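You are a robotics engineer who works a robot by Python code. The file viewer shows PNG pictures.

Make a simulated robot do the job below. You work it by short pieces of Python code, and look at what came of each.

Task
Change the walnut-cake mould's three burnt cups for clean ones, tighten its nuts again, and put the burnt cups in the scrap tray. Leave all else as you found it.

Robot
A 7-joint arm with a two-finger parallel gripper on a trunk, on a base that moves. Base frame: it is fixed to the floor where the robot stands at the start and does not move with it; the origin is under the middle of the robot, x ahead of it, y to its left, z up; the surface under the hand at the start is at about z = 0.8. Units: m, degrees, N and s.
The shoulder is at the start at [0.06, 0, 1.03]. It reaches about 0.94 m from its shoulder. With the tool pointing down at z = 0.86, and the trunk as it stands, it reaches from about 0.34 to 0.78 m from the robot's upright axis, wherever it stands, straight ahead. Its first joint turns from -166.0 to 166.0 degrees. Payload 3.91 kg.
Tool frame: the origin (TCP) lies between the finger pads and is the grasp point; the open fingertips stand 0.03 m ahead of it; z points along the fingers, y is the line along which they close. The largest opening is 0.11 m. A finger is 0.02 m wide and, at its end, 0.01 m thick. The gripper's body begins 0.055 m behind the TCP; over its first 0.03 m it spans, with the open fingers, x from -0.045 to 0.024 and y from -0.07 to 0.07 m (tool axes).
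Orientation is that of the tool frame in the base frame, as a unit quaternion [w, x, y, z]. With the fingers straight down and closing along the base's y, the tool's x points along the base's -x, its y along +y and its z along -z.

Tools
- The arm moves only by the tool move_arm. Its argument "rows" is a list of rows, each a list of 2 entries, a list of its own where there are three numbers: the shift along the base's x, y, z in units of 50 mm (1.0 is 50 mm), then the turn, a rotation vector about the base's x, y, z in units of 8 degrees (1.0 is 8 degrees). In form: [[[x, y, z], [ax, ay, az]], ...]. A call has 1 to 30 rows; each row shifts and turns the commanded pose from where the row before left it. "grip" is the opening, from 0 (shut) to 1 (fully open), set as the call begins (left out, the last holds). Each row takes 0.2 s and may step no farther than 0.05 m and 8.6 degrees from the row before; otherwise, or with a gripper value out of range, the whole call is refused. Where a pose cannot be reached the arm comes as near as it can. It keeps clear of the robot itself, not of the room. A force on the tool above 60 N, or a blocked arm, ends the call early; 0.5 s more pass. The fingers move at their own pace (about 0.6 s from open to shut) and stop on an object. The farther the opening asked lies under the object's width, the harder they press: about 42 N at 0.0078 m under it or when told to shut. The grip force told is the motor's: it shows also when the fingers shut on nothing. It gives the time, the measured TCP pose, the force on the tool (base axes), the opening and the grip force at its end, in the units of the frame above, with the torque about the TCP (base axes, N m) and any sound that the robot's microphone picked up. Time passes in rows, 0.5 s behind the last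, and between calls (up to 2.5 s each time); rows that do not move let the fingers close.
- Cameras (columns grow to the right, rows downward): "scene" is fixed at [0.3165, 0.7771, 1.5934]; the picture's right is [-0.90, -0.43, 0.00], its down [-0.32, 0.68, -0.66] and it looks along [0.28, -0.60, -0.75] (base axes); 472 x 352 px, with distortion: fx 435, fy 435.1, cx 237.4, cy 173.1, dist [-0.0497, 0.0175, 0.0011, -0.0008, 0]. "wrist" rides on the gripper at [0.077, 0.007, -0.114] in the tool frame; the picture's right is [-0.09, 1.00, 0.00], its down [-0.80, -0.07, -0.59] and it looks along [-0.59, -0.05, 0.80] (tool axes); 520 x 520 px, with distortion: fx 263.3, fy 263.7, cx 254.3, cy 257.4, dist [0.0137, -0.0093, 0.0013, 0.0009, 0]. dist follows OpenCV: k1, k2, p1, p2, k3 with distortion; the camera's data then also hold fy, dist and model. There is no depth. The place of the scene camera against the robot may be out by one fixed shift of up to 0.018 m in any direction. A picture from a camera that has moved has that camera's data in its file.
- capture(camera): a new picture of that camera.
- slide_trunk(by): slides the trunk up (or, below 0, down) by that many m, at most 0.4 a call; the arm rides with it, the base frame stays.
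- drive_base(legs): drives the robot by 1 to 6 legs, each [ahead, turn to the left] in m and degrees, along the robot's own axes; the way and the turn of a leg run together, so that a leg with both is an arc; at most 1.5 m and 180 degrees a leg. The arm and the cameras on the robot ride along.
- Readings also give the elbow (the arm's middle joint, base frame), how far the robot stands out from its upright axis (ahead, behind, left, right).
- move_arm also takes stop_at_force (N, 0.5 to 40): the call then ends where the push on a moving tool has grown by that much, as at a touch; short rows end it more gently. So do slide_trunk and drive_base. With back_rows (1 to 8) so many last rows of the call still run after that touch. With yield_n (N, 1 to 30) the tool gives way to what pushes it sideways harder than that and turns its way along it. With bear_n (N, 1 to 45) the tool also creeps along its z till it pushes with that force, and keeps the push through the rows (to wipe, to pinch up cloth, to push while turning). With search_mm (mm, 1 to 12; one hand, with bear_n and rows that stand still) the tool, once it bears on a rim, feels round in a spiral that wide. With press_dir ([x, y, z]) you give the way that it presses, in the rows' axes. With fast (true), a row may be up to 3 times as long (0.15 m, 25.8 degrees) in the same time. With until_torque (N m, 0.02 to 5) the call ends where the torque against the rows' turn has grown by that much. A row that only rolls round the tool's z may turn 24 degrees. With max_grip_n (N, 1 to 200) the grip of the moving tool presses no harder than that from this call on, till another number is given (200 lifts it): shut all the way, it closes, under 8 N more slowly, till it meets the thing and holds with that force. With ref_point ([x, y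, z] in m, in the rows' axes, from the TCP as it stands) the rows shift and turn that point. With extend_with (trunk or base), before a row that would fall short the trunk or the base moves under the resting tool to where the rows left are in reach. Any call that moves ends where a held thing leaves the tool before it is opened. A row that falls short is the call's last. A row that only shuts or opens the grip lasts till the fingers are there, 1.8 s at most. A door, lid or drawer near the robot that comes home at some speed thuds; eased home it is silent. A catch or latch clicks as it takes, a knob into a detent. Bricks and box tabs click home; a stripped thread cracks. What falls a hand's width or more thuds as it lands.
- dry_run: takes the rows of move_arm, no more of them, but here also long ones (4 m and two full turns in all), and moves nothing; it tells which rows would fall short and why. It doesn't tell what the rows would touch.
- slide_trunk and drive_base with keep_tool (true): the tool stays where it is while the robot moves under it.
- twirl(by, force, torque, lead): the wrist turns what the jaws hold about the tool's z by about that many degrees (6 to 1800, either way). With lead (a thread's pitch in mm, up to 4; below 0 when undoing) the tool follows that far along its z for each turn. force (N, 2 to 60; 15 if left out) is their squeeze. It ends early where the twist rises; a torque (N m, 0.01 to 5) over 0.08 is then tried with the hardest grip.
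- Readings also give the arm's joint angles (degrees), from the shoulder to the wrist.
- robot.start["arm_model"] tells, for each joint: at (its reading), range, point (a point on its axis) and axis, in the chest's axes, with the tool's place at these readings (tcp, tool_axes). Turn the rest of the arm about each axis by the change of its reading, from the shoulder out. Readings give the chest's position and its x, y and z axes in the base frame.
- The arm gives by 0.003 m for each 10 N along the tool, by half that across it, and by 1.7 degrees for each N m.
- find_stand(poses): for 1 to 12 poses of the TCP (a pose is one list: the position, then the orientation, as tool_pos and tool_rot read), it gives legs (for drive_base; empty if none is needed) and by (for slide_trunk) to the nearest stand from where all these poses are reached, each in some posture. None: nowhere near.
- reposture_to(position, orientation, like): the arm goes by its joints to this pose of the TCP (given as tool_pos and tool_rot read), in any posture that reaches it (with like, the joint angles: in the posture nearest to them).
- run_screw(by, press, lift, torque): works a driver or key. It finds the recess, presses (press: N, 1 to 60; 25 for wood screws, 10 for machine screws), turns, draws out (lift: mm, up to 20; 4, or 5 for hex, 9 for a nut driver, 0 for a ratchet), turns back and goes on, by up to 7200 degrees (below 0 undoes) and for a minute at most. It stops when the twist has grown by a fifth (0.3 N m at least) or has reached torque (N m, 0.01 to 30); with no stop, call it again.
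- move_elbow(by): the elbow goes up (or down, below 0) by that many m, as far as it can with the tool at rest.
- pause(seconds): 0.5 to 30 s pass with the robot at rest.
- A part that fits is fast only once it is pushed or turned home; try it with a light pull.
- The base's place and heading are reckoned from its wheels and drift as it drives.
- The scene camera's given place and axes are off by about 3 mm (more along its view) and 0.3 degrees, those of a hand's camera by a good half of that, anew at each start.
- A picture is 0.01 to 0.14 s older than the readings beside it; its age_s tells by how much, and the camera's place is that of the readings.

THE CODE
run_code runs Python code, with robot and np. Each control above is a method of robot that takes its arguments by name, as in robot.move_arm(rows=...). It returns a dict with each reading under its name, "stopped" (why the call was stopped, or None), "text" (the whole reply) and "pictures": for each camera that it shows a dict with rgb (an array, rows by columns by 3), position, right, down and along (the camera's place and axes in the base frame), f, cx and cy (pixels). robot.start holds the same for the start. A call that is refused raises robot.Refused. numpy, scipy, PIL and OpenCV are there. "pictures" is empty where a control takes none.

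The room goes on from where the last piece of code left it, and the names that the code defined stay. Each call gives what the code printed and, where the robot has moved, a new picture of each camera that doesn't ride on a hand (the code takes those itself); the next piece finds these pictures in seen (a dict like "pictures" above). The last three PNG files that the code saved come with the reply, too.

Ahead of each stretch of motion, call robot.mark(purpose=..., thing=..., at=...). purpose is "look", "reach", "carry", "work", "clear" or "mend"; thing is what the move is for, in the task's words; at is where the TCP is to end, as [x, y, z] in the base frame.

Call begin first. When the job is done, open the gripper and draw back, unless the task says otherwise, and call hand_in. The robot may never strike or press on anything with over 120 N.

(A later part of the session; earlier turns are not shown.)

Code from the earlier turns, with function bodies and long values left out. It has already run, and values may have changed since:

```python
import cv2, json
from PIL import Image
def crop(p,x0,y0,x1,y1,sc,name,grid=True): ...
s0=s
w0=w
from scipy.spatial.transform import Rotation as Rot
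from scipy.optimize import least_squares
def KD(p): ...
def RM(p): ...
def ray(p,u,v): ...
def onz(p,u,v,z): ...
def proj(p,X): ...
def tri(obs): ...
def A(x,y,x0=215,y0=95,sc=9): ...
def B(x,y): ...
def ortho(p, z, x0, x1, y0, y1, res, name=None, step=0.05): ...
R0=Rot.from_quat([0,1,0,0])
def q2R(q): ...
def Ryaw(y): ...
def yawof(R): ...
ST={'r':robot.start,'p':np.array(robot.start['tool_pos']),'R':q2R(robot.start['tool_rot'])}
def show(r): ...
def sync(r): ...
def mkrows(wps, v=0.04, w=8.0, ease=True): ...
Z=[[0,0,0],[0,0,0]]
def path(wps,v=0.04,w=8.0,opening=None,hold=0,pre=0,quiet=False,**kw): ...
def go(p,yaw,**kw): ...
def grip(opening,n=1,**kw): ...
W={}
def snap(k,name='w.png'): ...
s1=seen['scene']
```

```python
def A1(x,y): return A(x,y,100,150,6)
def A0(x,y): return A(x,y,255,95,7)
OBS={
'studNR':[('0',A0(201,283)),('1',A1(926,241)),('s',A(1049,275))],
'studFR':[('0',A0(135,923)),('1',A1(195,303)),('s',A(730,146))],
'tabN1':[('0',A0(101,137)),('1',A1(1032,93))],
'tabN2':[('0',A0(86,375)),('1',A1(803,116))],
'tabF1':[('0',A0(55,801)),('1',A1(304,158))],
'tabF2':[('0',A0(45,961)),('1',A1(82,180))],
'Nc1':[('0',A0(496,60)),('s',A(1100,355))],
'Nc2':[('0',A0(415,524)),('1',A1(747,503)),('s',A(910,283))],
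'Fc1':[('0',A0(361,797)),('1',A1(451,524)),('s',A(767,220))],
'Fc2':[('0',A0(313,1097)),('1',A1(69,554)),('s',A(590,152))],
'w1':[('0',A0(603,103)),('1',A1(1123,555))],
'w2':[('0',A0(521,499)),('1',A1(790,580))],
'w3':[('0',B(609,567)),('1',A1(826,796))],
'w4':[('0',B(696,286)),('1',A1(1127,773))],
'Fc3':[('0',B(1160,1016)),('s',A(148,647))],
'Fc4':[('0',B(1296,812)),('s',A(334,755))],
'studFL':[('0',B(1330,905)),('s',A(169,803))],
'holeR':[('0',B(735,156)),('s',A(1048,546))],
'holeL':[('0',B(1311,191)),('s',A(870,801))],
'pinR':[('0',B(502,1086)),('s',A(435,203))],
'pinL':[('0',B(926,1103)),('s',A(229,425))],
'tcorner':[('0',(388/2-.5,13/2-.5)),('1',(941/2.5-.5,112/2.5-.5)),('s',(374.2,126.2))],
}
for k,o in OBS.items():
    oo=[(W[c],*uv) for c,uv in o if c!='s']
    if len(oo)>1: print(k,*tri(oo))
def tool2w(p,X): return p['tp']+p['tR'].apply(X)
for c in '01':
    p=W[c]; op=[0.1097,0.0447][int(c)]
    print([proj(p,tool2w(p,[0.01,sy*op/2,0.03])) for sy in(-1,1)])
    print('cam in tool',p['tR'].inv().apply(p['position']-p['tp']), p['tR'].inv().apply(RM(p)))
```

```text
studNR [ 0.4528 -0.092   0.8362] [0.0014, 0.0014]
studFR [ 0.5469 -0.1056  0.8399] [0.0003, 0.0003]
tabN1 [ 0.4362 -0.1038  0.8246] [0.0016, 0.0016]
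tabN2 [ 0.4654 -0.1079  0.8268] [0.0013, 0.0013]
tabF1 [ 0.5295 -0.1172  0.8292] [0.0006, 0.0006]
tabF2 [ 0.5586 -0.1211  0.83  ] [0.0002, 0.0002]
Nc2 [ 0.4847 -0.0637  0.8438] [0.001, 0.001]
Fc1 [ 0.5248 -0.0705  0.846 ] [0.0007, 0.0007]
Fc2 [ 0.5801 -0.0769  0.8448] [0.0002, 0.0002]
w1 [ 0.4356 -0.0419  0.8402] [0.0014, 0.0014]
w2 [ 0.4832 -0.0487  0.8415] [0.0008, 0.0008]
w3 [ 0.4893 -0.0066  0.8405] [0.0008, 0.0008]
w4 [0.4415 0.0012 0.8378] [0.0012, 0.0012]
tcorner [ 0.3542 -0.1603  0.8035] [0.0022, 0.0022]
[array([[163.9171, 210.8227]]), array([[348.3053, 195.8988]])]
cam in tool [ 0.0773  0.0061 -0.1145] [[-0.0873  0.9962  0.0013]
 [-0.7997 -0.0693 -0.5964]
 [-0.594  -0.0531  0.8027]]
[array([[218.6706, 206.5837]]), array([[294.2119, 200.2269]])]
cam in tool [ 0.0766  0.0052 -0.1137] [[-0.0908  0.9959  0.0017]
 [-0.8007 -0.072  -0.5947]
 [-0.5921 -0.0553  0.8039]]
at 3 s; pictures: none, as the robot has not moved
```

```python
def orth(M):
    u,_,vt=np.linalg.svd(M); return u@vt
# nominal mount
ms=[(p['tR'].inv().apply(p['position']-p['tp']),p['tR'].inv().apply(RM(p))) for p in W.values()]
Cn=np.array([0.077,0.007,-0.114]); Mn=orth(np.mean([m[1] for m in ms],0))
def mkcam(p,pos,M):
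    q=dict(p); q['position']=pos; q['right'],q['down'],q['along']=M; return q
def wcam(p,mt,dp=np.zeros(6)):
    # tool pose from the picture's own camera data and from the reading, averaged
    tp,tR=p['tp'],p['tR']
    R2=Rot.from_matrix(orth(RM(p)).T@Mn); tp2=p['position']-R2.apply(Cn)
    tR=Rot.from_rotvec(0.5*(R2*tR.inv()).as_rotvec())*tR; tp=0.5*(tp+tp2)
    tR=Rot.from_rotvec(dp[3:])*tR; tp=tp+dp[:3]
    M=tR.apply(Rot.from_rotvec(mt[3:]).apply(Mn)); q=mkcam(p,tp+tR.apply(Cn+mt[:3]),M); q['tp']=tp;q['tR']=tR; return q
def scam(st,p=None): 
    p=p or s0
    return mkcam(p,s0['position']+st[:3],Rot.from_rotvec(st[3:]).apply(orth(RM(s0))))
FO=[('0',-1,(160.5,215.5)),('0',1,(344.5,201)),('1',-1,(212.5,211)),('1',1,(289,205))]
W['0']['open']=0.1097
SF=[('0',[0.009,0.064,0.03],(333,87.7)),('0',[-0.009,0.064,0.03],(324.5,85.5)),('1',[-0.009,-0.026,0.03],(324.3,103.2)),('1',[-0.009,0.026,0.03],(344.7,110.8))]
def BA(verbose=True):
    ks=list(OBS); cs=sorted({c for o in OBS.values() for c,_ in o if c!='s'})
    X0=np.array([tri([((s0 if c=='s' else W[c]),*uv) for c,uv in OBS[k]])[0] for k in ks])
    def un(x): return x[:6],x[6:12],x[12],x[13:13+6*len(cs)].reshape(-1,6),x[13+6*len(cs):].reshape(-1,3)
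    def res(x):
        mt,st,fx,dp,X=un(x); cam={c:wcam(W[c],mt,dp[i]) for i,c in enumerate(cs)}; cam['s']=scam(st)
        r=[mt[:3]/0.002,mt[3:]/np.radians(0.25),st[:3]/0.01,st[3:]/np.radians(0.3),[(fx-0.009)/0.001],(dp[:,:3]/0.0005).ravel(),(dp[:,3:]/np.radians(0.15)).ravel()]
        for k,P in zip(ks,X):
            for c,uv in OBS[k]: r.append((proj(cam[c],P)[0]-uv)/(0.6 if c=='s' else 0.5))
        for c,sy,uv in FO: r.append((proj(cam[c],tool2w(cam[c],[fx,sy*W[c]['open']/2,0.03]))[0]-uv)/0.8)
        for c,P,uv in SF: r.append((proj(cam['s'],tool2w(cam[c],P))[0]-uv)/1.0)
        r.append(EXTRA(dict(zip(ks,X))))
        return np.concatenate(r)
    x0=np.r_[np.zeros(12),0.009,np.zeros(6*len(cs)),X0.ravel()]
    o=least_squares(res,x0,x_scale=0.001,loss='soft_l1'); mt,st,fx,dp,X=un(o.x)
    if verbose:
        print('cost',o.cost,len(o.fun),'mount',mt[:3],np.degrees(mt[3:]),'scene',st[:3],np.degrees(st[3:]),fx)
        for k,P in zip(ks,X): print(k,P)
    return mt,st,dict(zip(ks,X)),dict(zip(cs,dp))
def EXTRA(P):
    r=[]
    for g in(['studNR','studFR','studFL'],['tabN1','tabN2','tabF1','tabF2'],['Nc1','Nc2','Fc1','Fc2','Fc3','Fc4','w1','w2','w3','w4'],['holeR','holeL'],['pinR','pinL']):
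        z=np.array([P[k][2] for k in g]); r+=list((z-z.mean())/0.0005)
    return np.array(r)
MT,STc,PT,DP=BA()
```

```text
cost 11.3076470417361 162 mount [0.0019 0.001  0.0006] [-0.2232  0.0255 -0.0419] scene [-0.0009 -0.0078 -0.0152] [0.11  0.038 0.031] 0.009573331668218598
studNR [ 0.4525 -0.0879  0.8214]
studFR [ 0.5546 -0.1017  0.8213]
tabN1 [ 0.4347 -0.1007  0.8104]
tabN2 [ 0.466  -0.1047  0.8105]
tabF1 [ 0.5356 -0.1144  0.8104]
tabF2 [ 0.5674 -0.1184  0.8104]
Nc1 [ 0.4276 -0.0508  0.8299]
Nc2 [ 0.4863 -0.058   0.8299]
Fc1 [ 0.5299 -0.0644  0.8299]
Fc2 [ 0.5881 -0.0718  0.8298]
w1 [ 0.4338 -0.0365  0.8298]
w2 [ 0.484  -0.0431  0.8298]
w3 [0.4901 0.0005 0.8298]
w4 [0.4397 0.0072 0.8297]
Fc3 [0.6193 0.1609 0.83  ]
Fc4 [0.5618 0.1688 0.8294]
studFL [0.5947 0.198  0.8212]
holeR [0.4209 0.0144 0.8194]
holeL [0.4351 0.1209 0.8195]
pinR [ 0.6119 -0.0113  0.8489]
pinL [0.6266 0.0949 0.849 ]
tcorner [ 0.3497 -0.1602  0.7951]
at 3 s; pictures: none, as the robot has not moved
```

```python
go([0.4525,-0.088,0.872],82,v=0.03)
p=snap('2',None); crop(p,60,150,340,300,5,'a.png')
```

```text
t 3.9 pos [0.4519, -0.0871, 0.8731] yaw 81.7 z-axis [-0.0043 -0.0011 -1.    ] F [-1.1, -0.8, -1.1] M [0.0, -0.01, -0.01] open 0.0447 gf 0.0 stop None
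    joint angles: [24.1, 25.1, 13.7, 125.0, -11.5, 31.2, -83.3]
    joints allow a turn about the tool's z of: [320.0, -140.0]
at 4 s; pictures: scene, a.png
```

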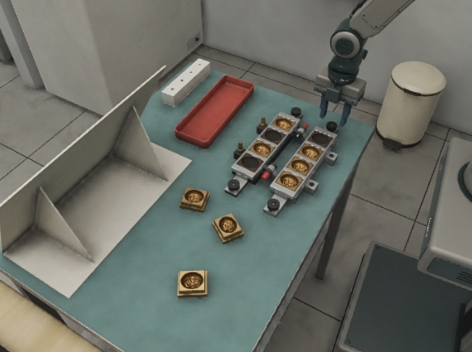

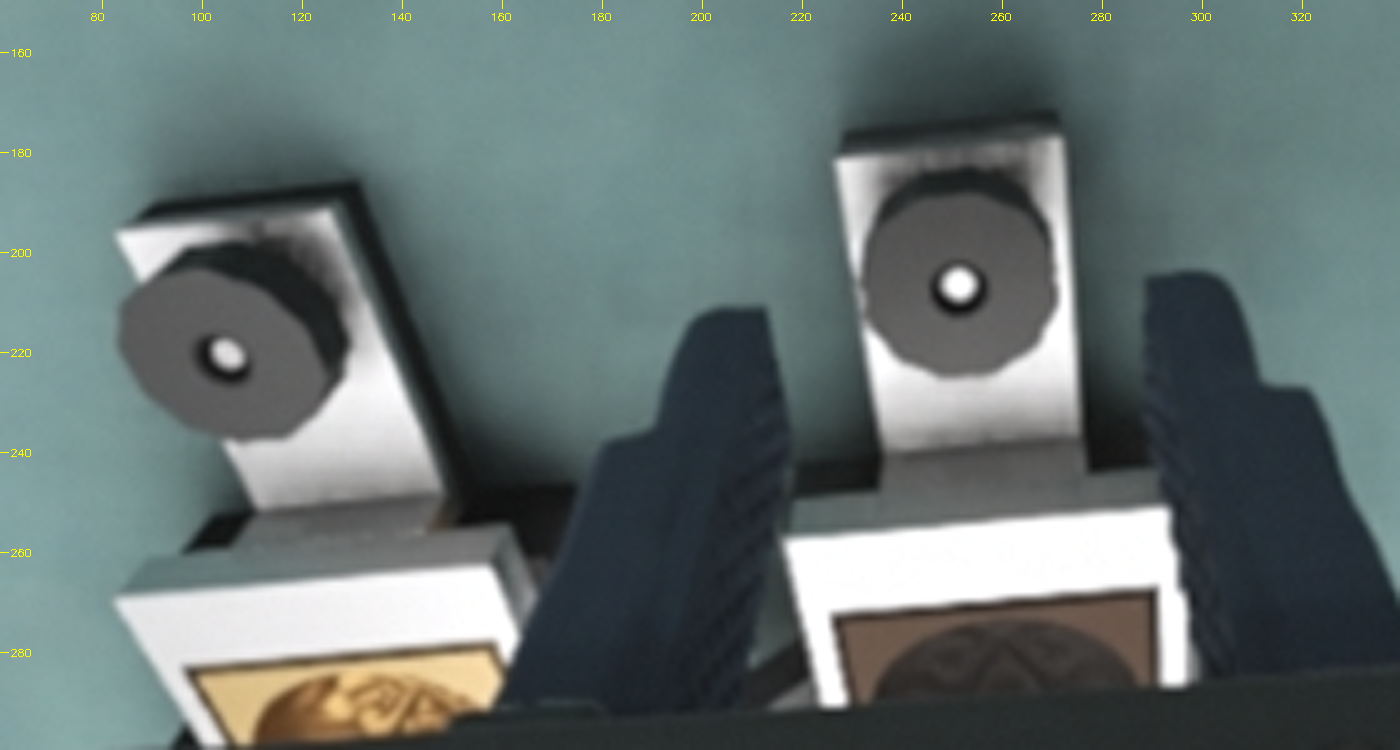

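```python
def A2(x,y): return A(x,y,60,150,5)
for k,xy in dict(studNR=(958,285),studFR=(227,354),tabN1=(1064,134),tabN2=(834,158),tabF1=(334,208),tabF2=(115,233),Nc2=(782,539),Fc1=(493,563),Fc2=(113,599),w1=(1160,587),w2=(831,615)).items(): OBS[k].append(('2',A2(*xy)))
FO+=[('2',-1,A2(766,307)),('2',1,A2(1145,276))]
MT,STc,PT,DP=BA()
c=wcam(W['2'],MT,DP['2']); print(c['tp'],DP)
for xy in [(863,285),(1057,280),(958,193),(960,377)]: print(onz(c,*A2(*xy),PT['studNR'][2]))
print('nut bottom',[ (z,onz(c,*A2(958,170),z)) for z in (0.808,0.81,0.812,0.814)])
```

```text
cost 13.489072121136033 194 mount [0.0017 0.001  0.0008] [-0.2237  0.0441 -0.04  ] scene [-0.0007 -0.0102 -0.0172] [0.0967 0.034  0.0325] 0.009603434793656116
studNR [ 0.4524 -0.0879  0.8219]
studFR [ 0.5543 -0.1018  0.8219]
tabN1 [ 0.4346 -0.1007  0.8105]
tabN2 [ 0.4659 -0.1048  0.8105]
tabF1 [ 0.5355 -0.1144  0.8105]
tabF2 [ 0.5673 -0.1183  0.8105]
Nc1 [ 0.4276 -0.051   0.8304]
Nc2 [ 0.4862 -0.0583  0.8303]
Fc1 [ 0.5295 -0.0646  0.8304]
Fc2 [ 0.5877 -0.0719  0.8303]
w1 [ 0.4337 -0.0367  0.8304]
w2 [ 0.4837 -0.0432  0.8303]
w3 [0.4899 0.0001 0.8303]
w4 [0.4396 0.0068 0.8302]
Fc3 [0.6186 0.1601 0.8305]
Fc4 [0.5614 0.168  0.8299]
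studFL [0.5941 0.1971 0.8218]
holeR [0.4208 0.0141 0.82  ]
holeL [0.435  0.1203 0.82  ]
pinR [ 0.6113 -0.0116  0.8494]
pinL [0.626  0.0943 0.8495]
tcorner [ 0.3499 -0.1601  0.7955]
[ 0.4521 -0.0871  0.873 ] {'0': array([-0.    ,  0.0002,  0.0001,  0.0022,  0.0001,  0.0008]), '1': array([-0.    , -0.0003,  0.0001,  0.0001, -0.0003, -0.001 ]), '2': array([ 0.0001,  0.0001, -0.0001, -0.0001,  0.    , -0.0002])}
[ 0.465  -0.0909  0.8219]
[ 0.4393 -0.0854  0.8219]
[ 0.4494 -0.1005  0.8219]
[ 0.4556 -0.074   0.8219]
nut bottom [(0.808, array([ 0.45  , -0.0984,  0.808 ])), (0.81, array([ 0.4498, -0.0991,  0.81  ])), (0.812, array([ 0.4496, -0.0999,  0.812 ])), (0.814, array([ 0.4494, -0.1006,  0.814 ]))]
at 4 s; pictures: none, as the robot has not moved
```

```python
def path(wps,v=0.04,w=8.0,opening=None,hold=0,pre=0,quiet=False,**kw):
    wps=[(np.array(a,float),Ryaw(b) if np.isscalar(b) else b) for a,b in wps]
    rows=[Z]*pre+mkrows(wps,v,w)+[Z]*hold
    if opening is not None: kw['grip']=float(min(1,opening/0.11))
    r=robot.move_arm(rows=rows,**kw); sync(r)
    pe,Re=wps[-1]
    if r['stopped'] is None and np.linalg.norm(ST['p']-pe)<0.003 and (ST['R']*Re.inv()).magnitude()<np.radians(1.2):
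        ST['p']=pe+0.4*(ST['p']-pe); ST['R']=Rot.from_rotvec(0.4*(ST['R']*Re.inv()).as_rotvec())*Re
    if not quiet: show(r)
    return r
def grip(opening,n=1,**kw):
    r=robot.move_arm(rows=[Z]*n,grip=float(min(1,opening/0.11)),**kw); ST['r']=r; show(r); return r
def snap(k,name='w.png'):
    p=robot.capture(camera='wrist')['pictures']['wrist']; r=ST['r']; p['tp']=np.array(r['tool_pos']); p['tR']=q2R(r['tool_rot']); p['open']=r['opening']; W[k]=p
    if name: crop(p,0,0,520,330,2.5,name)
    return p
ST['p']=np.array([0.4523,-0.0872,0.8727])
go([0.4524,-0.0879,0.8438],82,v=0.02,opening=0.036,stop_at_force=6)
p=snap('3',None); crop(p,160,150,340,300,6,'a.png')
```

```text
t 5.6 pos [0.454, -0.0877, 0.8422] yaw 82.1 z-axis [ 0.003   0.0026 -1.    ] F [0.9, 0.0, 0.4] M [0.01, -0.01, 0.03] open 0.0357 gf 0.0 stop None
    joint angles: [23.3, 29.1, 12.5, 125.4, -13.2, 26.5, -82.6]
    joints allow a turn about the tool's z of: [330.0, -140.0]
at 6 s; pictures: scene, a.png
```

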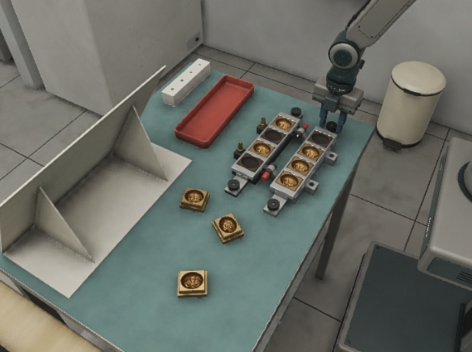

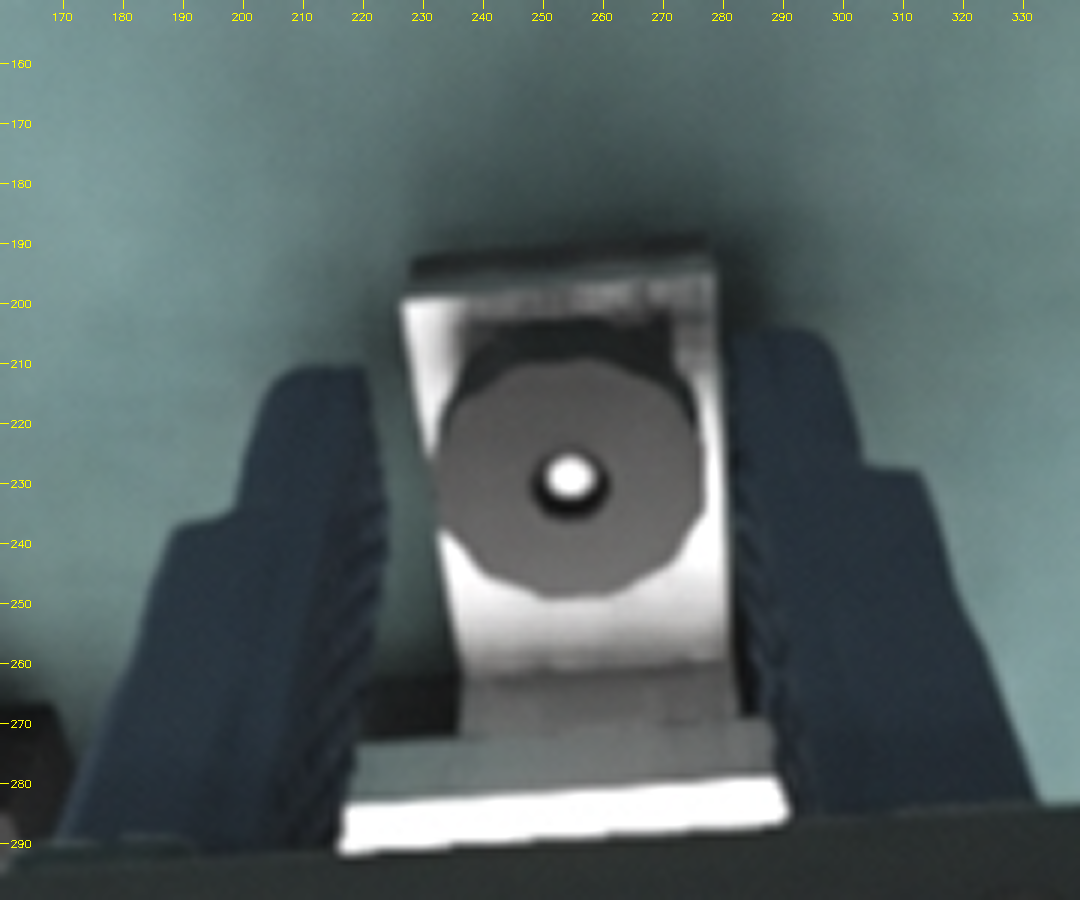

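```python
def toolcam(mt=None):
    mt=MT if mt is None else mt
    return mkcam(w0,Cn+mt[:3],Rot.from_rotvec(mt[3:]).apply(Mn))
TC=toolcam()
def A3(x,y): return A(x,y,160,150,6)
p=W['3']; c=wcam(p,MT); print(c['tp'], p['position']-c['tR'].apply(Cn))
for z in (0.019,0.0205,0.022):
    pts=[onz(TC,*A3(*xy),z) for xy in[(570,478),(436,480),(706,480),(570,358),(570,598)]]
    print(z,np.array(pts))
print(onz(c,*A3(570,478),0.8219))
```

```text
[ 0.4542 -0.0874  0.8425] [ 0.4544 -0.0871  0.8429]
0.019 [[ 0.0015  0.0016  0.019 ]
 [ 0.0024 -0.0113  0.019 ]
 [ 0.      0.0147  0.019 ]
 [ 0.0141  0.0027  0.019 ]
 [-0.0125  0.0004  0.019 ]]
0.0205 [[ 0.0006  0.0015  0.0205]
 [ 0.0015 -0.0115  0.0205]
 [-0.0008  0.0147  0.0205]
 [ 0.0133  0.0027  0.0205]
 [-0.0136  0.0003  0.0205]]
0.022 [[-0.0003  0.0015  0.022 ]
 [ 0.0007 -0.0117  0.022 ]
 [-0.0017  0.0148  0.022 ]
 [ 0.0126  0.0026  0.022 ]
 [-0.0146  0.0002  0.022 ]]
[ 0.4527 -0.0877  0.8219]
at 6 s; pictures: none, as the robot has not moved
```

```python
ST['p']=np.array([0.4542,-0.0874,0.8425])
go([0.4527,-0.0877,0.8433],82)
robot.mark(purpose='work',thing='near right nut',at=[0.4527,-0.0877,0.846])
r=robot.twirl(by=-720,force=25,torque=1.0,lead=-1.0); sync(r); show(r)
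p=snap('4',None); crop(p,160,150,340,300,6,'a.png')
```

```text
t 6.1 pos [0.4516, -0.0887, 0.8438] yaw 82.1 z-axis [ 0.003   0.0026 -1.    ] F [0.5, 0.2, -0.1] M [-0.01, -0.04, 0.0] open 0.0357 gf 0.0 stop None
    joint angles: [23.5, 28.8, 12.6, 125.7, -13.2, 26.5, -82.7]
    joints allow a turn about the tool's z of: [330.0, -140.0]
t 64.3 pos [0.453, -0.0891, 0.8459] yaw 82.9 z-axis [-0.01   -0.0008 -1.    ] F [-0.2, 0.2, 0.2] M [-0.01, -0.01, -0.01] open 0.042 gf 0.1 stop None
    mean force: [-0.18, 0.0, 0.06]
    joint angles: [32.8, 30.5, 23.9, 125.0, -25.2, 29.5, -72.6]
    fingers rolled: -720.0
    strokes: 6
at 64 s; pictures: scene, a.png
```

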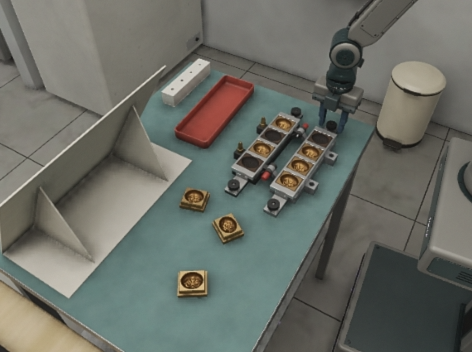

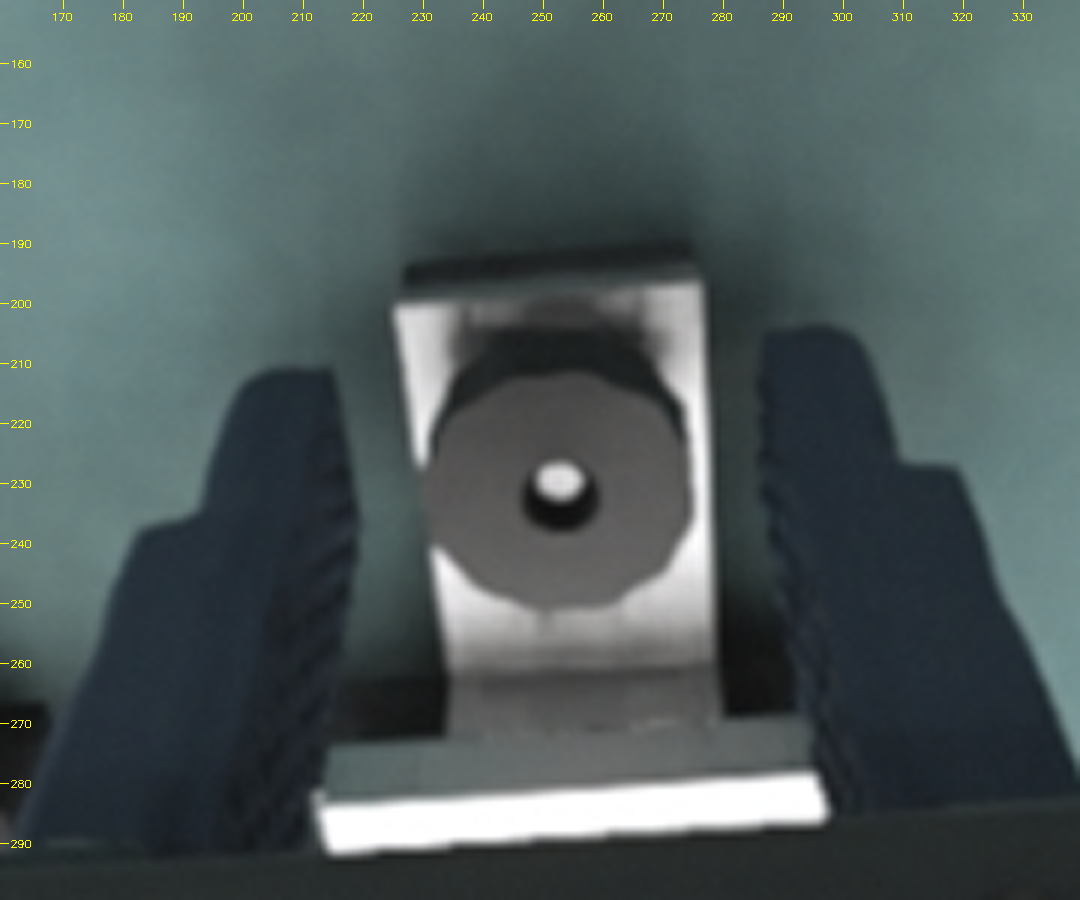

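```python
import time; t0=time.time()
r=robot.twirl(by=-1800,force=15,lead=-1.0); sync(r); show(r); print(time.time()-t0)
p=snap('5',None); crop(p,160,150,340,300,6,'a.png')
```

```text
t 138.7 pos [0.4524, -0.0875, 0.8479] yaw -156.0 z-axis [-0.0073 -0.0138 -0.9999] F [-0.2, -0.4, 1.0] M [-0.02, -0.02, 0.01] open 0.0425 gf 0.0 stop None
    mean force: [0.11, -0.18, -0.36]
    joint angles: [57.7, 43.1, 56.6, 125.3, -57.0, 44.1, -165.9]
    fingers rolled: -1020.0
    strokes: 7
121.43156862258911
at 139 s; pictures: scene, a.png
```

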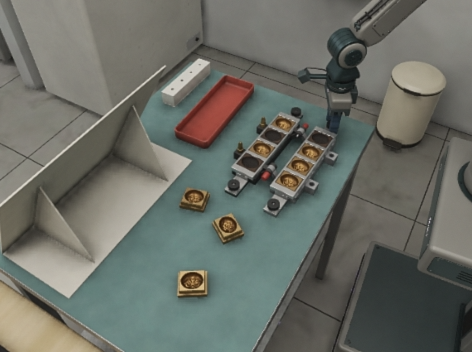

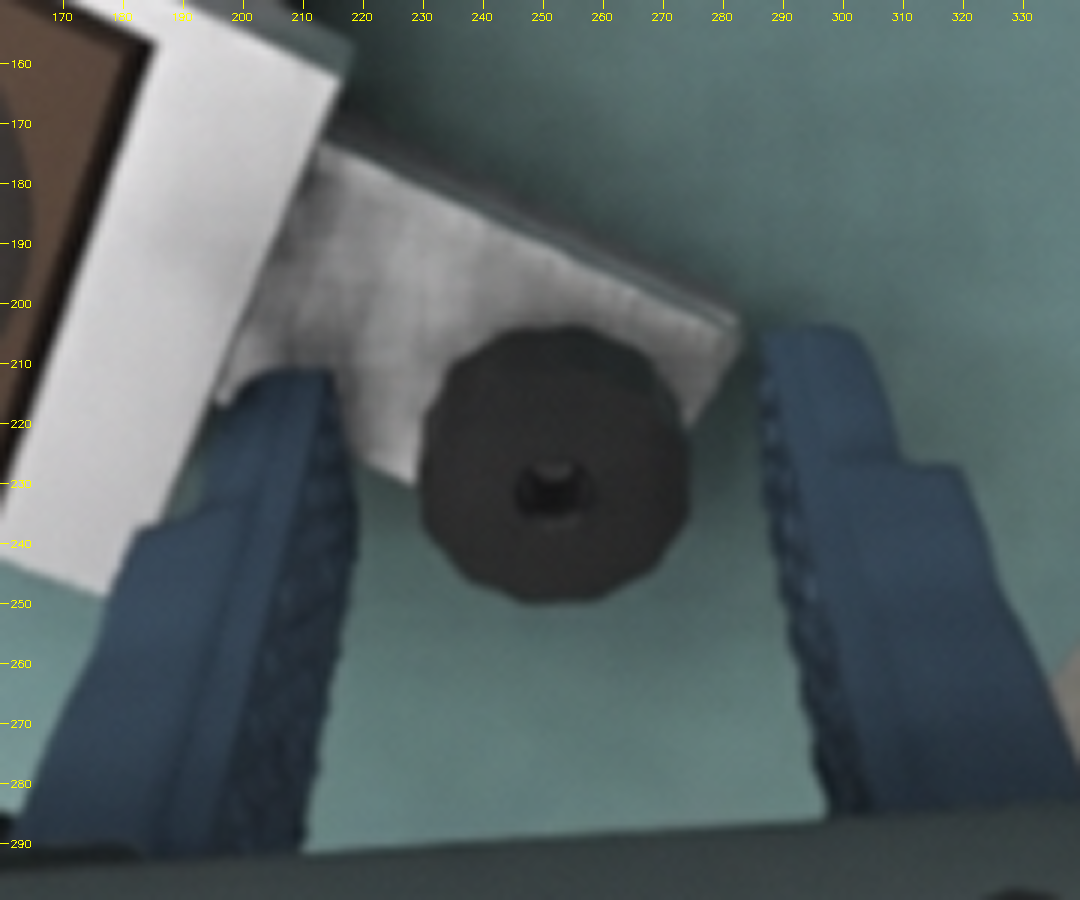

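```python
print(r['text']); print({k:v for k,v in r.items() if k not in('text','pictures')})
crop(seen['scene'],290,50,375,160,9,'b.png')
for k in '345':
    p=W[k]; im=p['rgb'].astype(float)[190:260,220:290]; im=np.clip((im-15)*(1.8 if k!='5' else 4),0,255).astype('u1'); W['im'+k]=cv2.resize(im,None,fx=7,fy=7,interpolation=cv2.INTER_CUBIC)
Image.fromarray(np.hstack([W.pop('im'+k) for k in '345'])).save('a.png')
```

```text
clock: 138.7
tool_pos: [0.4524, -0.0875, 0.8479]
tool_rot: [0.006, 0.978, 0.208, -0.005]
contact_force: [-0.2, -0.4, 1.0]
mean force: [0.11, -0.18, -0.36]
moment: [-0.02, -0.02, 0.01]
opening: 0.0425
gripper_force: 0.0
joint angles: [57.7, 43.1, 56.6, 125.3, -57.0, 44.1, -165.9]
elbow: [0.2349, -0.2154, 1.2943]
trunk travel left (down, up): [-0.476, 0.134]
robot x, y, heading: [0.0004, -0.0015, 0.1]
stands out: [0.553, 0.25, 0.258, 0.295]
chest position: [0.0007, -0.0009, 1.0318]
chest axes: [[1.0, 0.0, 0.0], [0.0, 1.0, 0.0], [0.0, 0.0, 1.0]]
fingers rolled: -1020.0
strokes: 7
{'stopped': None, 'clock': 138.7, 'tool_pos': [0.4524, -0.0875, 0.8479], 'tool_rot': [0.006, 0.978, 0.208, -0.005], 'contact_force': [-0.2, -0.4, 1.0], 'mean force': [0.11, -0.18, -0.36], 'moment': [-0.02, -0.02, 0.01], 'opening': 0.0425, 'gripper_force': 0.0, 'joint angles': [57.7, 43.1, 56.6, 125.3, -57.0, 44.1, -165.9], 'elbow': [0.2349, -0.2154, 1.2943], 'trunk travel left (down, up)': [-0.476, 0.134], 'robot x, y, heading': [0.0004, -0.0015, 0.1], 'stands out': [0.553, 0.25, 0.258, 0.295], 'chest position': [0.0007, -0.0009, 1.0318], 'chest axes': [[1.0, 0.0, 0.0], [0.0, 1.0, 0.0], [0.0, 0.0, 1.0]], 'fingers rolled': -1020.0, 'strokes': 7}
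at 139 s; pictures: b.png, a.png
```

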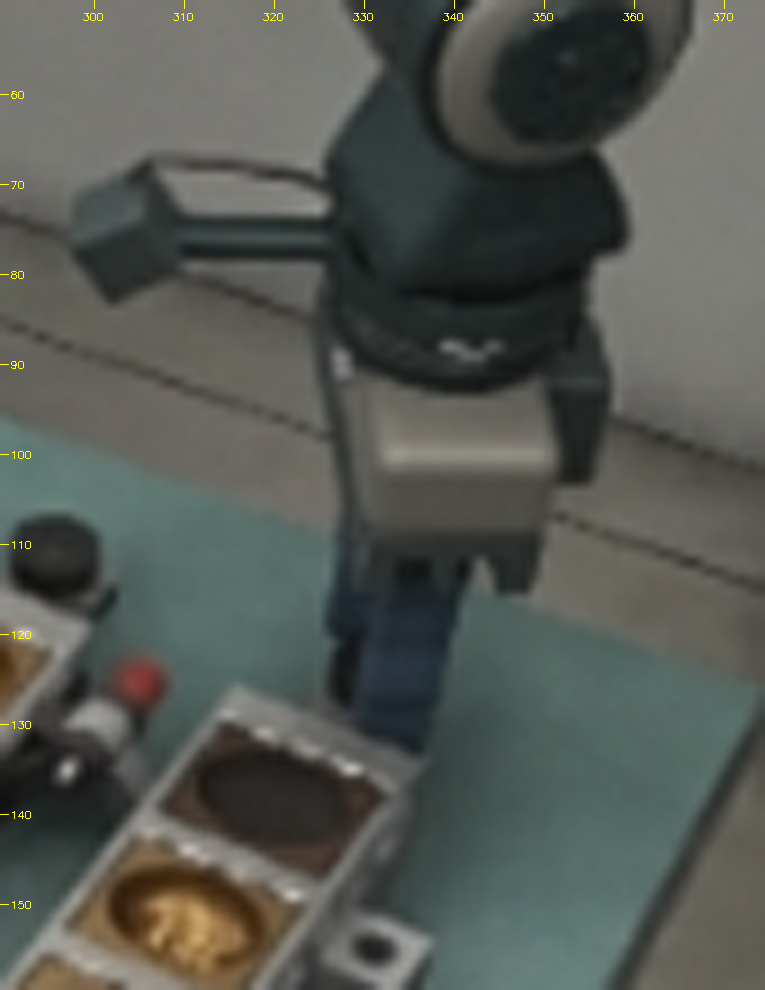

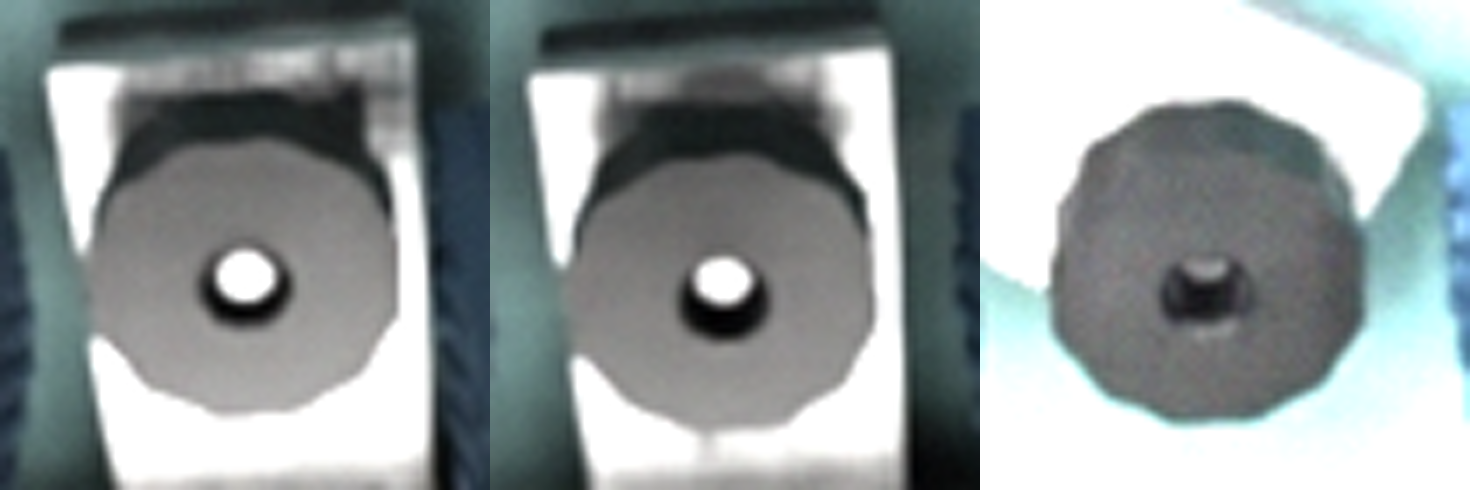

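```python
r=robot.twirl(by=-1800,force=15,lead=-1.0); sync(r); show(r)
p=snap('6',None); crop(p,160,150,340,300,6,'a.png')
```

```text
t 203.2 pos [0.4535, -0.0884, 0.8506] yaw 20.5 z-axis [ 0.0034 -0.0075 -1.    ] F [0.5, 0.8, -0.1] M [0.02, 0.01, -0.02] open 0.0425 gf 0.1 stop None
    mean force: [0.08, -0.11, -0.03]
    joint angles: [20.4, 27.8, 9.3, 125.6, -10.4, 26.9, -23.3]
    fingers rolled: -417.0
    strokes: 7
at 203 s; pictures: scene, a.png
```

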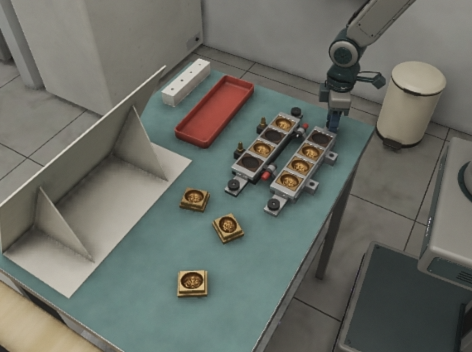

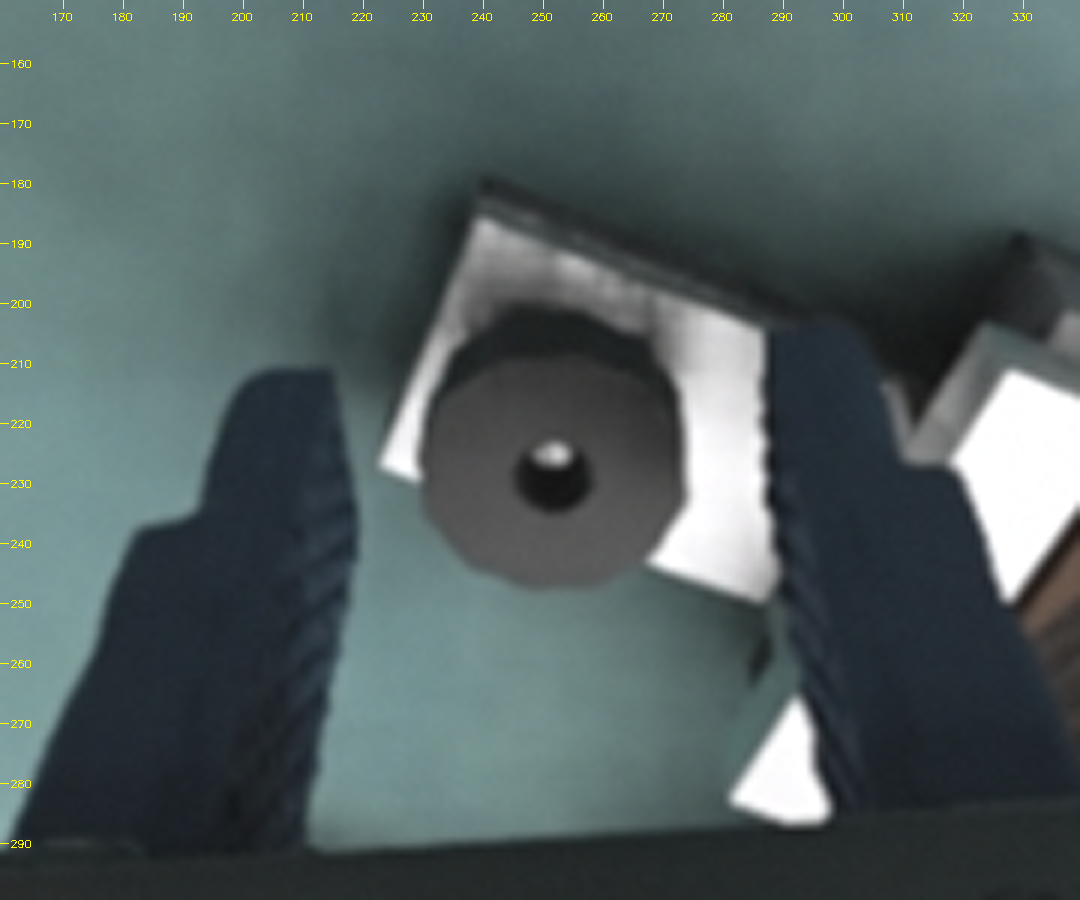

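```python
S_NR=np.array([0.4524,-0.0879])
def refine(p,pairs):
    def res(d):
        c=wcam(p,MT,d); return np.r_[np.concatenate([(proj(c,P)[0]-uv)/0.4 for P,uv in pairs]),d[:3]/0.0008,d[3:]/np.radians(0.15)]
    o=least_squares(res,np.zeros(6),x_scale=0.001); return wcam(p,MT,o.x),o.x
def height(c,uv,xy):
    o,d=ray(c,*uv); t=((xy-o[:2])@d[:2])/(d[:2]@d[:2]); X=o+t*d; return X
data={'3':([('tabN1',(716,275)),('tabN2',(402,300))],(570,483)),
'4':([('tabN1',(704,281)),('tabN2',(394,305))],(561,494)),
'5':([('tabN2',(742,337)),('Nc2',(340,79))],(553,495)),
'6':([('tabN1',(480,216)),('tabN2',(379,467)),('Nc1',(1009,368)),('Nc2',(730,798))],(553,476))}
for k,(pr,h) in data.items():
    c,d=refine(W[k],[(PT[n],A3(*xy)) for n,xy in pr]); print(k,d[:3],c['tp'],height(c,A3(*h),S_NR))
```

```text
3 [-0.0003 -0.0006  0.0005] [ 0.4539 -0.088   0.843 ] [ 0.4524 -0.0879  0.8226]
4 [-0.0007  0.0001  0.0004] [ 0.4528 -0.0894  0.8457] [ 0.4523 -0.0879  0.8245]
5 [0.0014 0.0002 0.001 ] [ 0.4541 -0.0874  0.8494] [ 0.4525 -0.0881  0.8284]
6 [-0.0017  0.0006  0.0004] [ 0.4512 -0.0881  0.8509] [ 0.4525 -0.0881  0.8268]
at 203 s; pictures: none, as the robot has not moved
```

```python
for k,(pr,h) in data.items():
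    for n,xy in pr: OBS[n].append((k,A3(*xy)))
OBS['studNR']+= [('3',A3(570,475)),('4',A3(561,481))]
OBS['w2'].append(('5',A3(158,42)))
MT,STc,PT,DP=BA(); TC=toolcam()
S_NR=PT['studNR'][:2]
for k,(pr,h) in data.items():
    c=wcam(W[k],MT,DP[k]); print(k,DP[k][:3],np.degrees(DP[k][3:]),c['tp'],W[k]['tp'],height(c,A3(*h),S_NR))
```

```text
cost 22.254576635593995 244 mount [0.0028 0.0014 0.0009] [-0.1403 -0.0927 -0.0266] scene [-0.0008 -0.0107 -0.0171] [0.1051 0.03   0.0371] 0.010300825587325639
studNR [ 0.4524 -0.0884  0.8215]
studFR [ 0.5546 -0.1022  0.8215]
tabN1 [ 0.4348 -0.101   0.8098]
tabN2 [ 0.466  -0.105   0.8095]
tabF1 [ 0.536  -0.1147  0.8096]
tabF2 [ 0.5679 -0.1187  0.8096]
Nc1 [ 0.4276 -0.0514  0.8305]
Nc2 [ 0.4858 -0.0587  0.8303]
Fc1 [ 0.5295 -0.065   0.8304]
Fc2 [ 0.5879 -0.0723  0.8303]
w1 [ 0.4337 -0.0372  0.8304]
w2 [ 0.4837 -0.044   0.8304]
w3 [ 0.4898 -0.0003  0.8303]
w4 [0.4396 0.0063 0.8302]
Fc3 [0.6187 0.1596 0.8305]
Fc4 [0.5613 0.1673 0.8299]
studFL [0.5943 0.1967 0.8214]
holeR [0.4208 0.0136 0.8197]
holeL [0.435  0.1197 0.8197]
pinR [ 0.6115 -0.0119  0.8494]
pinL [0.6261 0.094  0.8494]
tcorner [ 0.3498 -0.1607  0.7949]
3 [ 0.     -0.0002  0.0001] [-0.0157 -0.0103  0.0168] [ 0.4542 -0.0877  0.8426] [ 0.454  -0.0877  0.8422] [ 0.4525 -0.0884  0.8226]
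4 [-0.0003  0.0002  0.0001] [ 0.0111  0.0135 -0.0009] [ 0.4532 -0.0893  0.8453] [ 0.453  -0.0891  0.8459] [ 0.4524 -0.0884  0.8242]
5 [ 0.0003 -0.0003  0.0002] [-0.0305 -0.0071 -0.0037] [ 0.453  -0.0878  0.8486] [ 0.4524 -0.0875  0.8479] [ 0.4524 -0.0882  0.8281]
6 [-0.0009  0.0004 -0.0001] [ 0.0394  0.0157 -0.0154] [ 0.452  -0.0882  0.8504] [ 0.4535 -0.0884  0.8506] [ 0.4524 -0.0884  0.8266]
at 203 s; pictures: none, as the robot has not moved
```

```python
ST['p']=np.array([0.4524,-0.0883,0.8505])
robot.mark(purpose='work',thing='near right nut',at=[0.4524,-0.0884,0.858])
go([0.4524,-0.0884,0.8485],20.5,opening=0.0,max_grip_n=20,hold=4)
go([0.4524,-0.0884,0.8585],20.5,v=0.003,stop_at_force=5)
p=snap('7',None); crop(p,160,150,340,300,6,'a.png')
```

```text
t 204.6 pos [0.4527, -0.0878, 0.8474] yaw 20.5 z-axis [ 0.002   0.0004 -1.    ] F [-0.4, 0.0, -0.5] M [0.03, -0.01, -0.02] open 0.0273 gf 20.3 stop None
    mean force: [0.19, -0.14, 0.12]
    joint angles: [20.8, 28.3, 9.7, 125.4, -10.0, 26.9, -23.8]
    joints allow a turn about the tool's z of: [260.0, -200.0]
t 206.0 pos [0.4535, -0.0861, 0.8583] yaw 20.5 z-axis [ 0.002   0.0004 -1.    ] F [-1.1, 0.5, -1.3] M [0.01, -0.02, -0.01] open 0.0272 gf 20.5 stop None
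    joint angles: [21.2, 26.8, 10.2, 125.1, -9.5, 28.8, -24.2]
    joints allow a turn about the tool's z of: [260.0, -200.0]
at 206 s; pictures: scene, a.png
```

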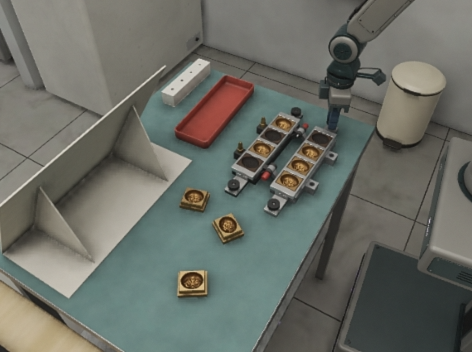

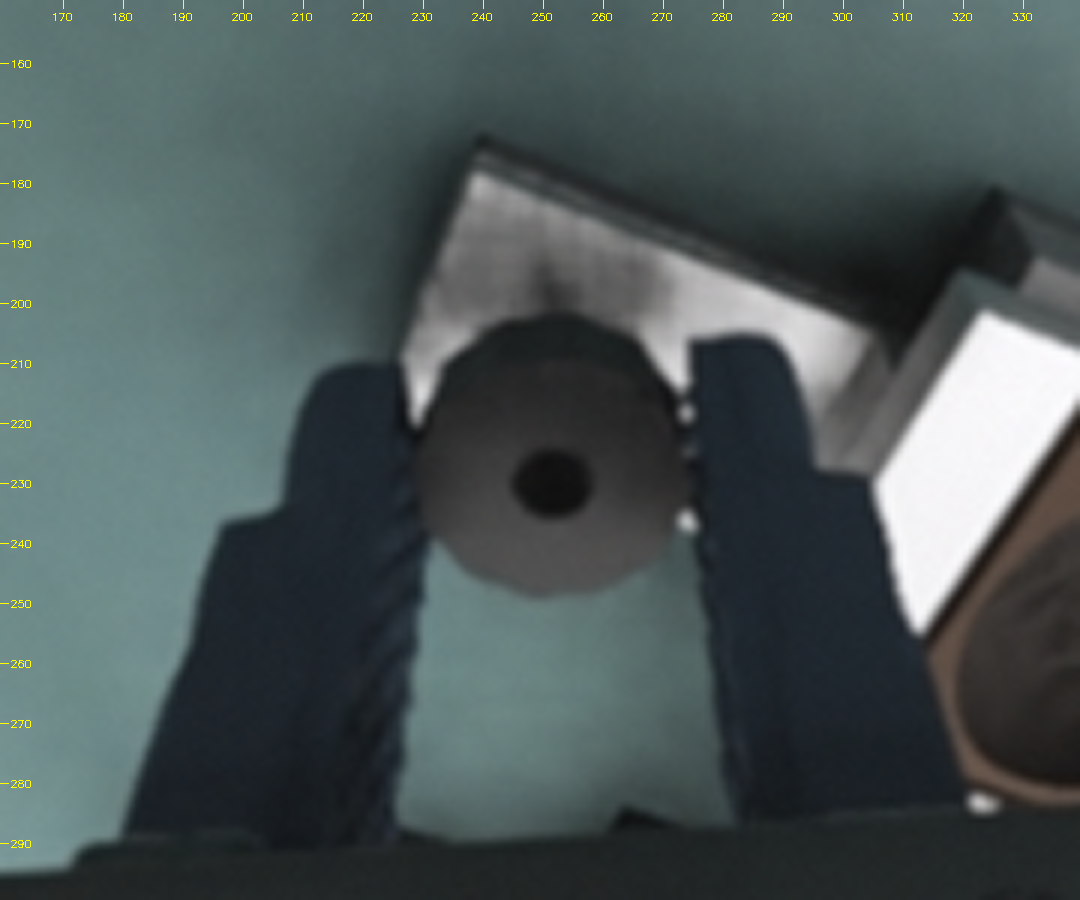

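```python
robot.mark(purpose='carry',thing='near right nut',at=[0.397,-0.085,0.830])
path([([0.4524,-0.0884,0.866],20.5),([0.405,-0.085,0.862],0),([0.397,-0.085,0.85],-8),([0.397,-0.085,0.838],-8)],v=0.025)
go([0.397,-0.085,0.822],-8,v=0.002,stop_at_force=3)
p=snap('8',None); crop(p,160,120,380,300,5,'a.png')
```

```text
t 207.6 pos [0.3965, -0.0841, 0.8395] yaw -8.1 z-axis [-0.0044 -0.0057 -1.    ] F [-0.4, 0.8, -0.1] M [0.02, 0.0, -0.01] open 0.0272 gf 20.2 stop None
    joint angles: [15.9, 24.6, 2.1, 135.4, -3.4, 20.1, -2.7]
    joints allow a turn about the tool's z of: [240.0, -230.0]
t 209.3 pos [0.3974, -0.0854, 0.8323] yaw -8.0 z-axis [-0.0044 -0.0057 -1.    ] F [-0.7, 0.1, 0.2] M [0.03, -0.03, -0.03] open 0.0272 gf 20.9 stop stopped in row 6: the force on the tool changed by as much as was asked; the commanded pose now lies on the row's line, as far along as the tool got
    joint angles: [15.6, 25.9, 2.0, 135.3, -3.5, 18.9, -2.5]
    joints allow a turn about the tool's z of: [240.0, -230.0]
    stopped in row 6: the force on the tool changed by as much as was asked; the commanded pose now lies on the row's line, as far along as the tool got
at 209 s; pictures: scene, a.png
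```

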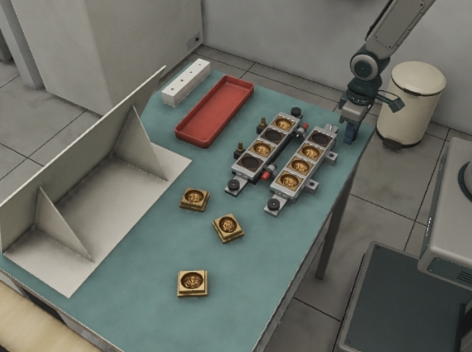

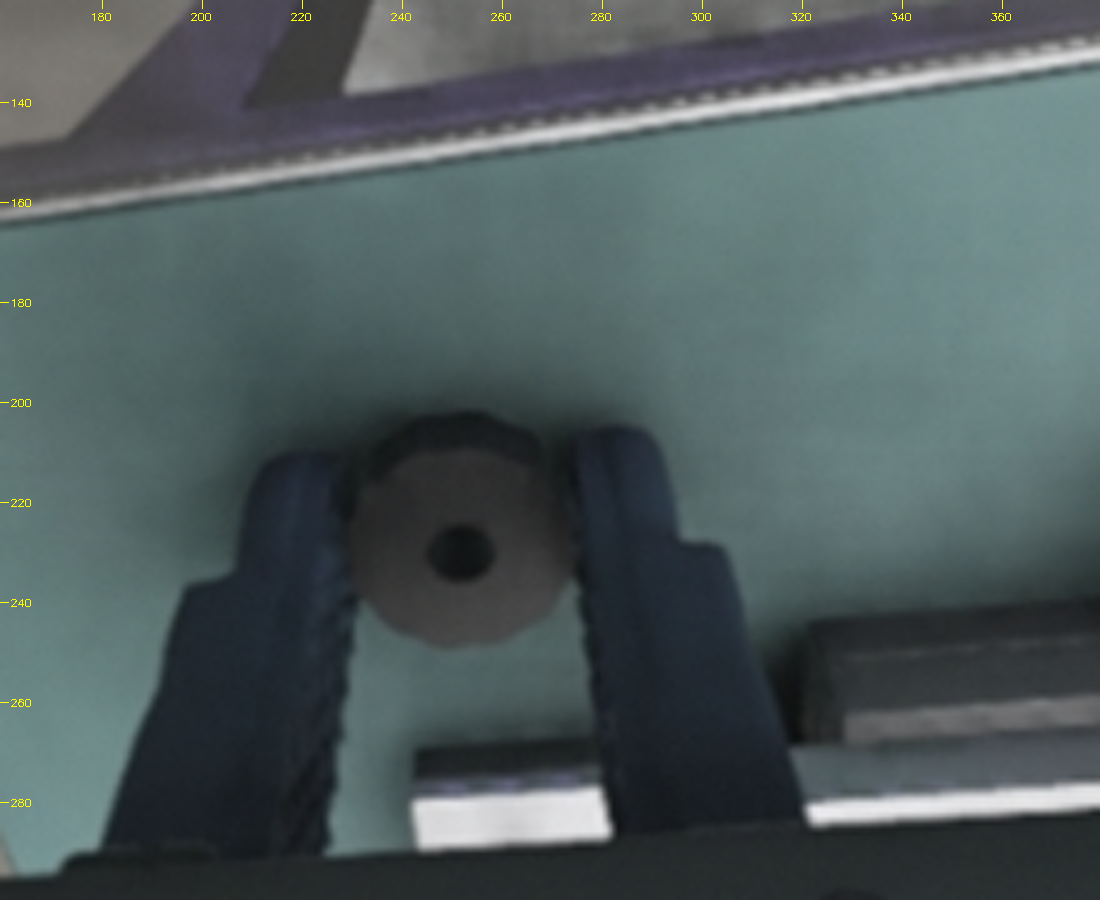

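```python
NUTP={'NR':(ST['p'].copy(),-8)}
robot.mark(purpose='clear',thing='near right nut',at=[0.397,-0.085,0.87])
grip(0.035)
robot.mark(purpose='reach',thing='far right nut',at=[0.5546,-0.1022,0.8435])
path([([0.3974,-0.0854,0.868],-8),([0.43,-0.09,0.882],-28),([0.53,-0.10,0.882],-85),([0.5546,-0.1022,0.868],-98)])
p=snap('9')
```

```text
t 209.9 pos [0.3964, -0.0853, 0.8315] yaw -8.1 z-axis [ 0.0038 -0.0023 -1.    ] F [-0.8, 0.5, 0.5] M [-0.01, 0.01, -0.01] open 0.0349 gf 0.1 stop None
    mean force: [0.44, 0.05, 0.36]
    joint angles: [16.4, 25.7, 2.4, 135.8, -3.2, 18.3, -3.1]
    joints allow a turn about the tool's z of: [240.0, -230.0]
t 213.1 pos [0.5546, -0.1008, 0.8669] yaw -97.9 z-axis [ 0.007  -0.0019 -1.    ] F [0.9, 0.2, -0.7] M [0.0, 0.01, -0.02] open 0.0349 gf 0.2 stop None
    joint angles: [-2.6, 36.9, -18.7, 104.8, 17.2, 40.6, 72.2]
    joints allow a turn about the tool's z of: [130.0, -310.0]
at 213 s; pictures: scene, w.png
```

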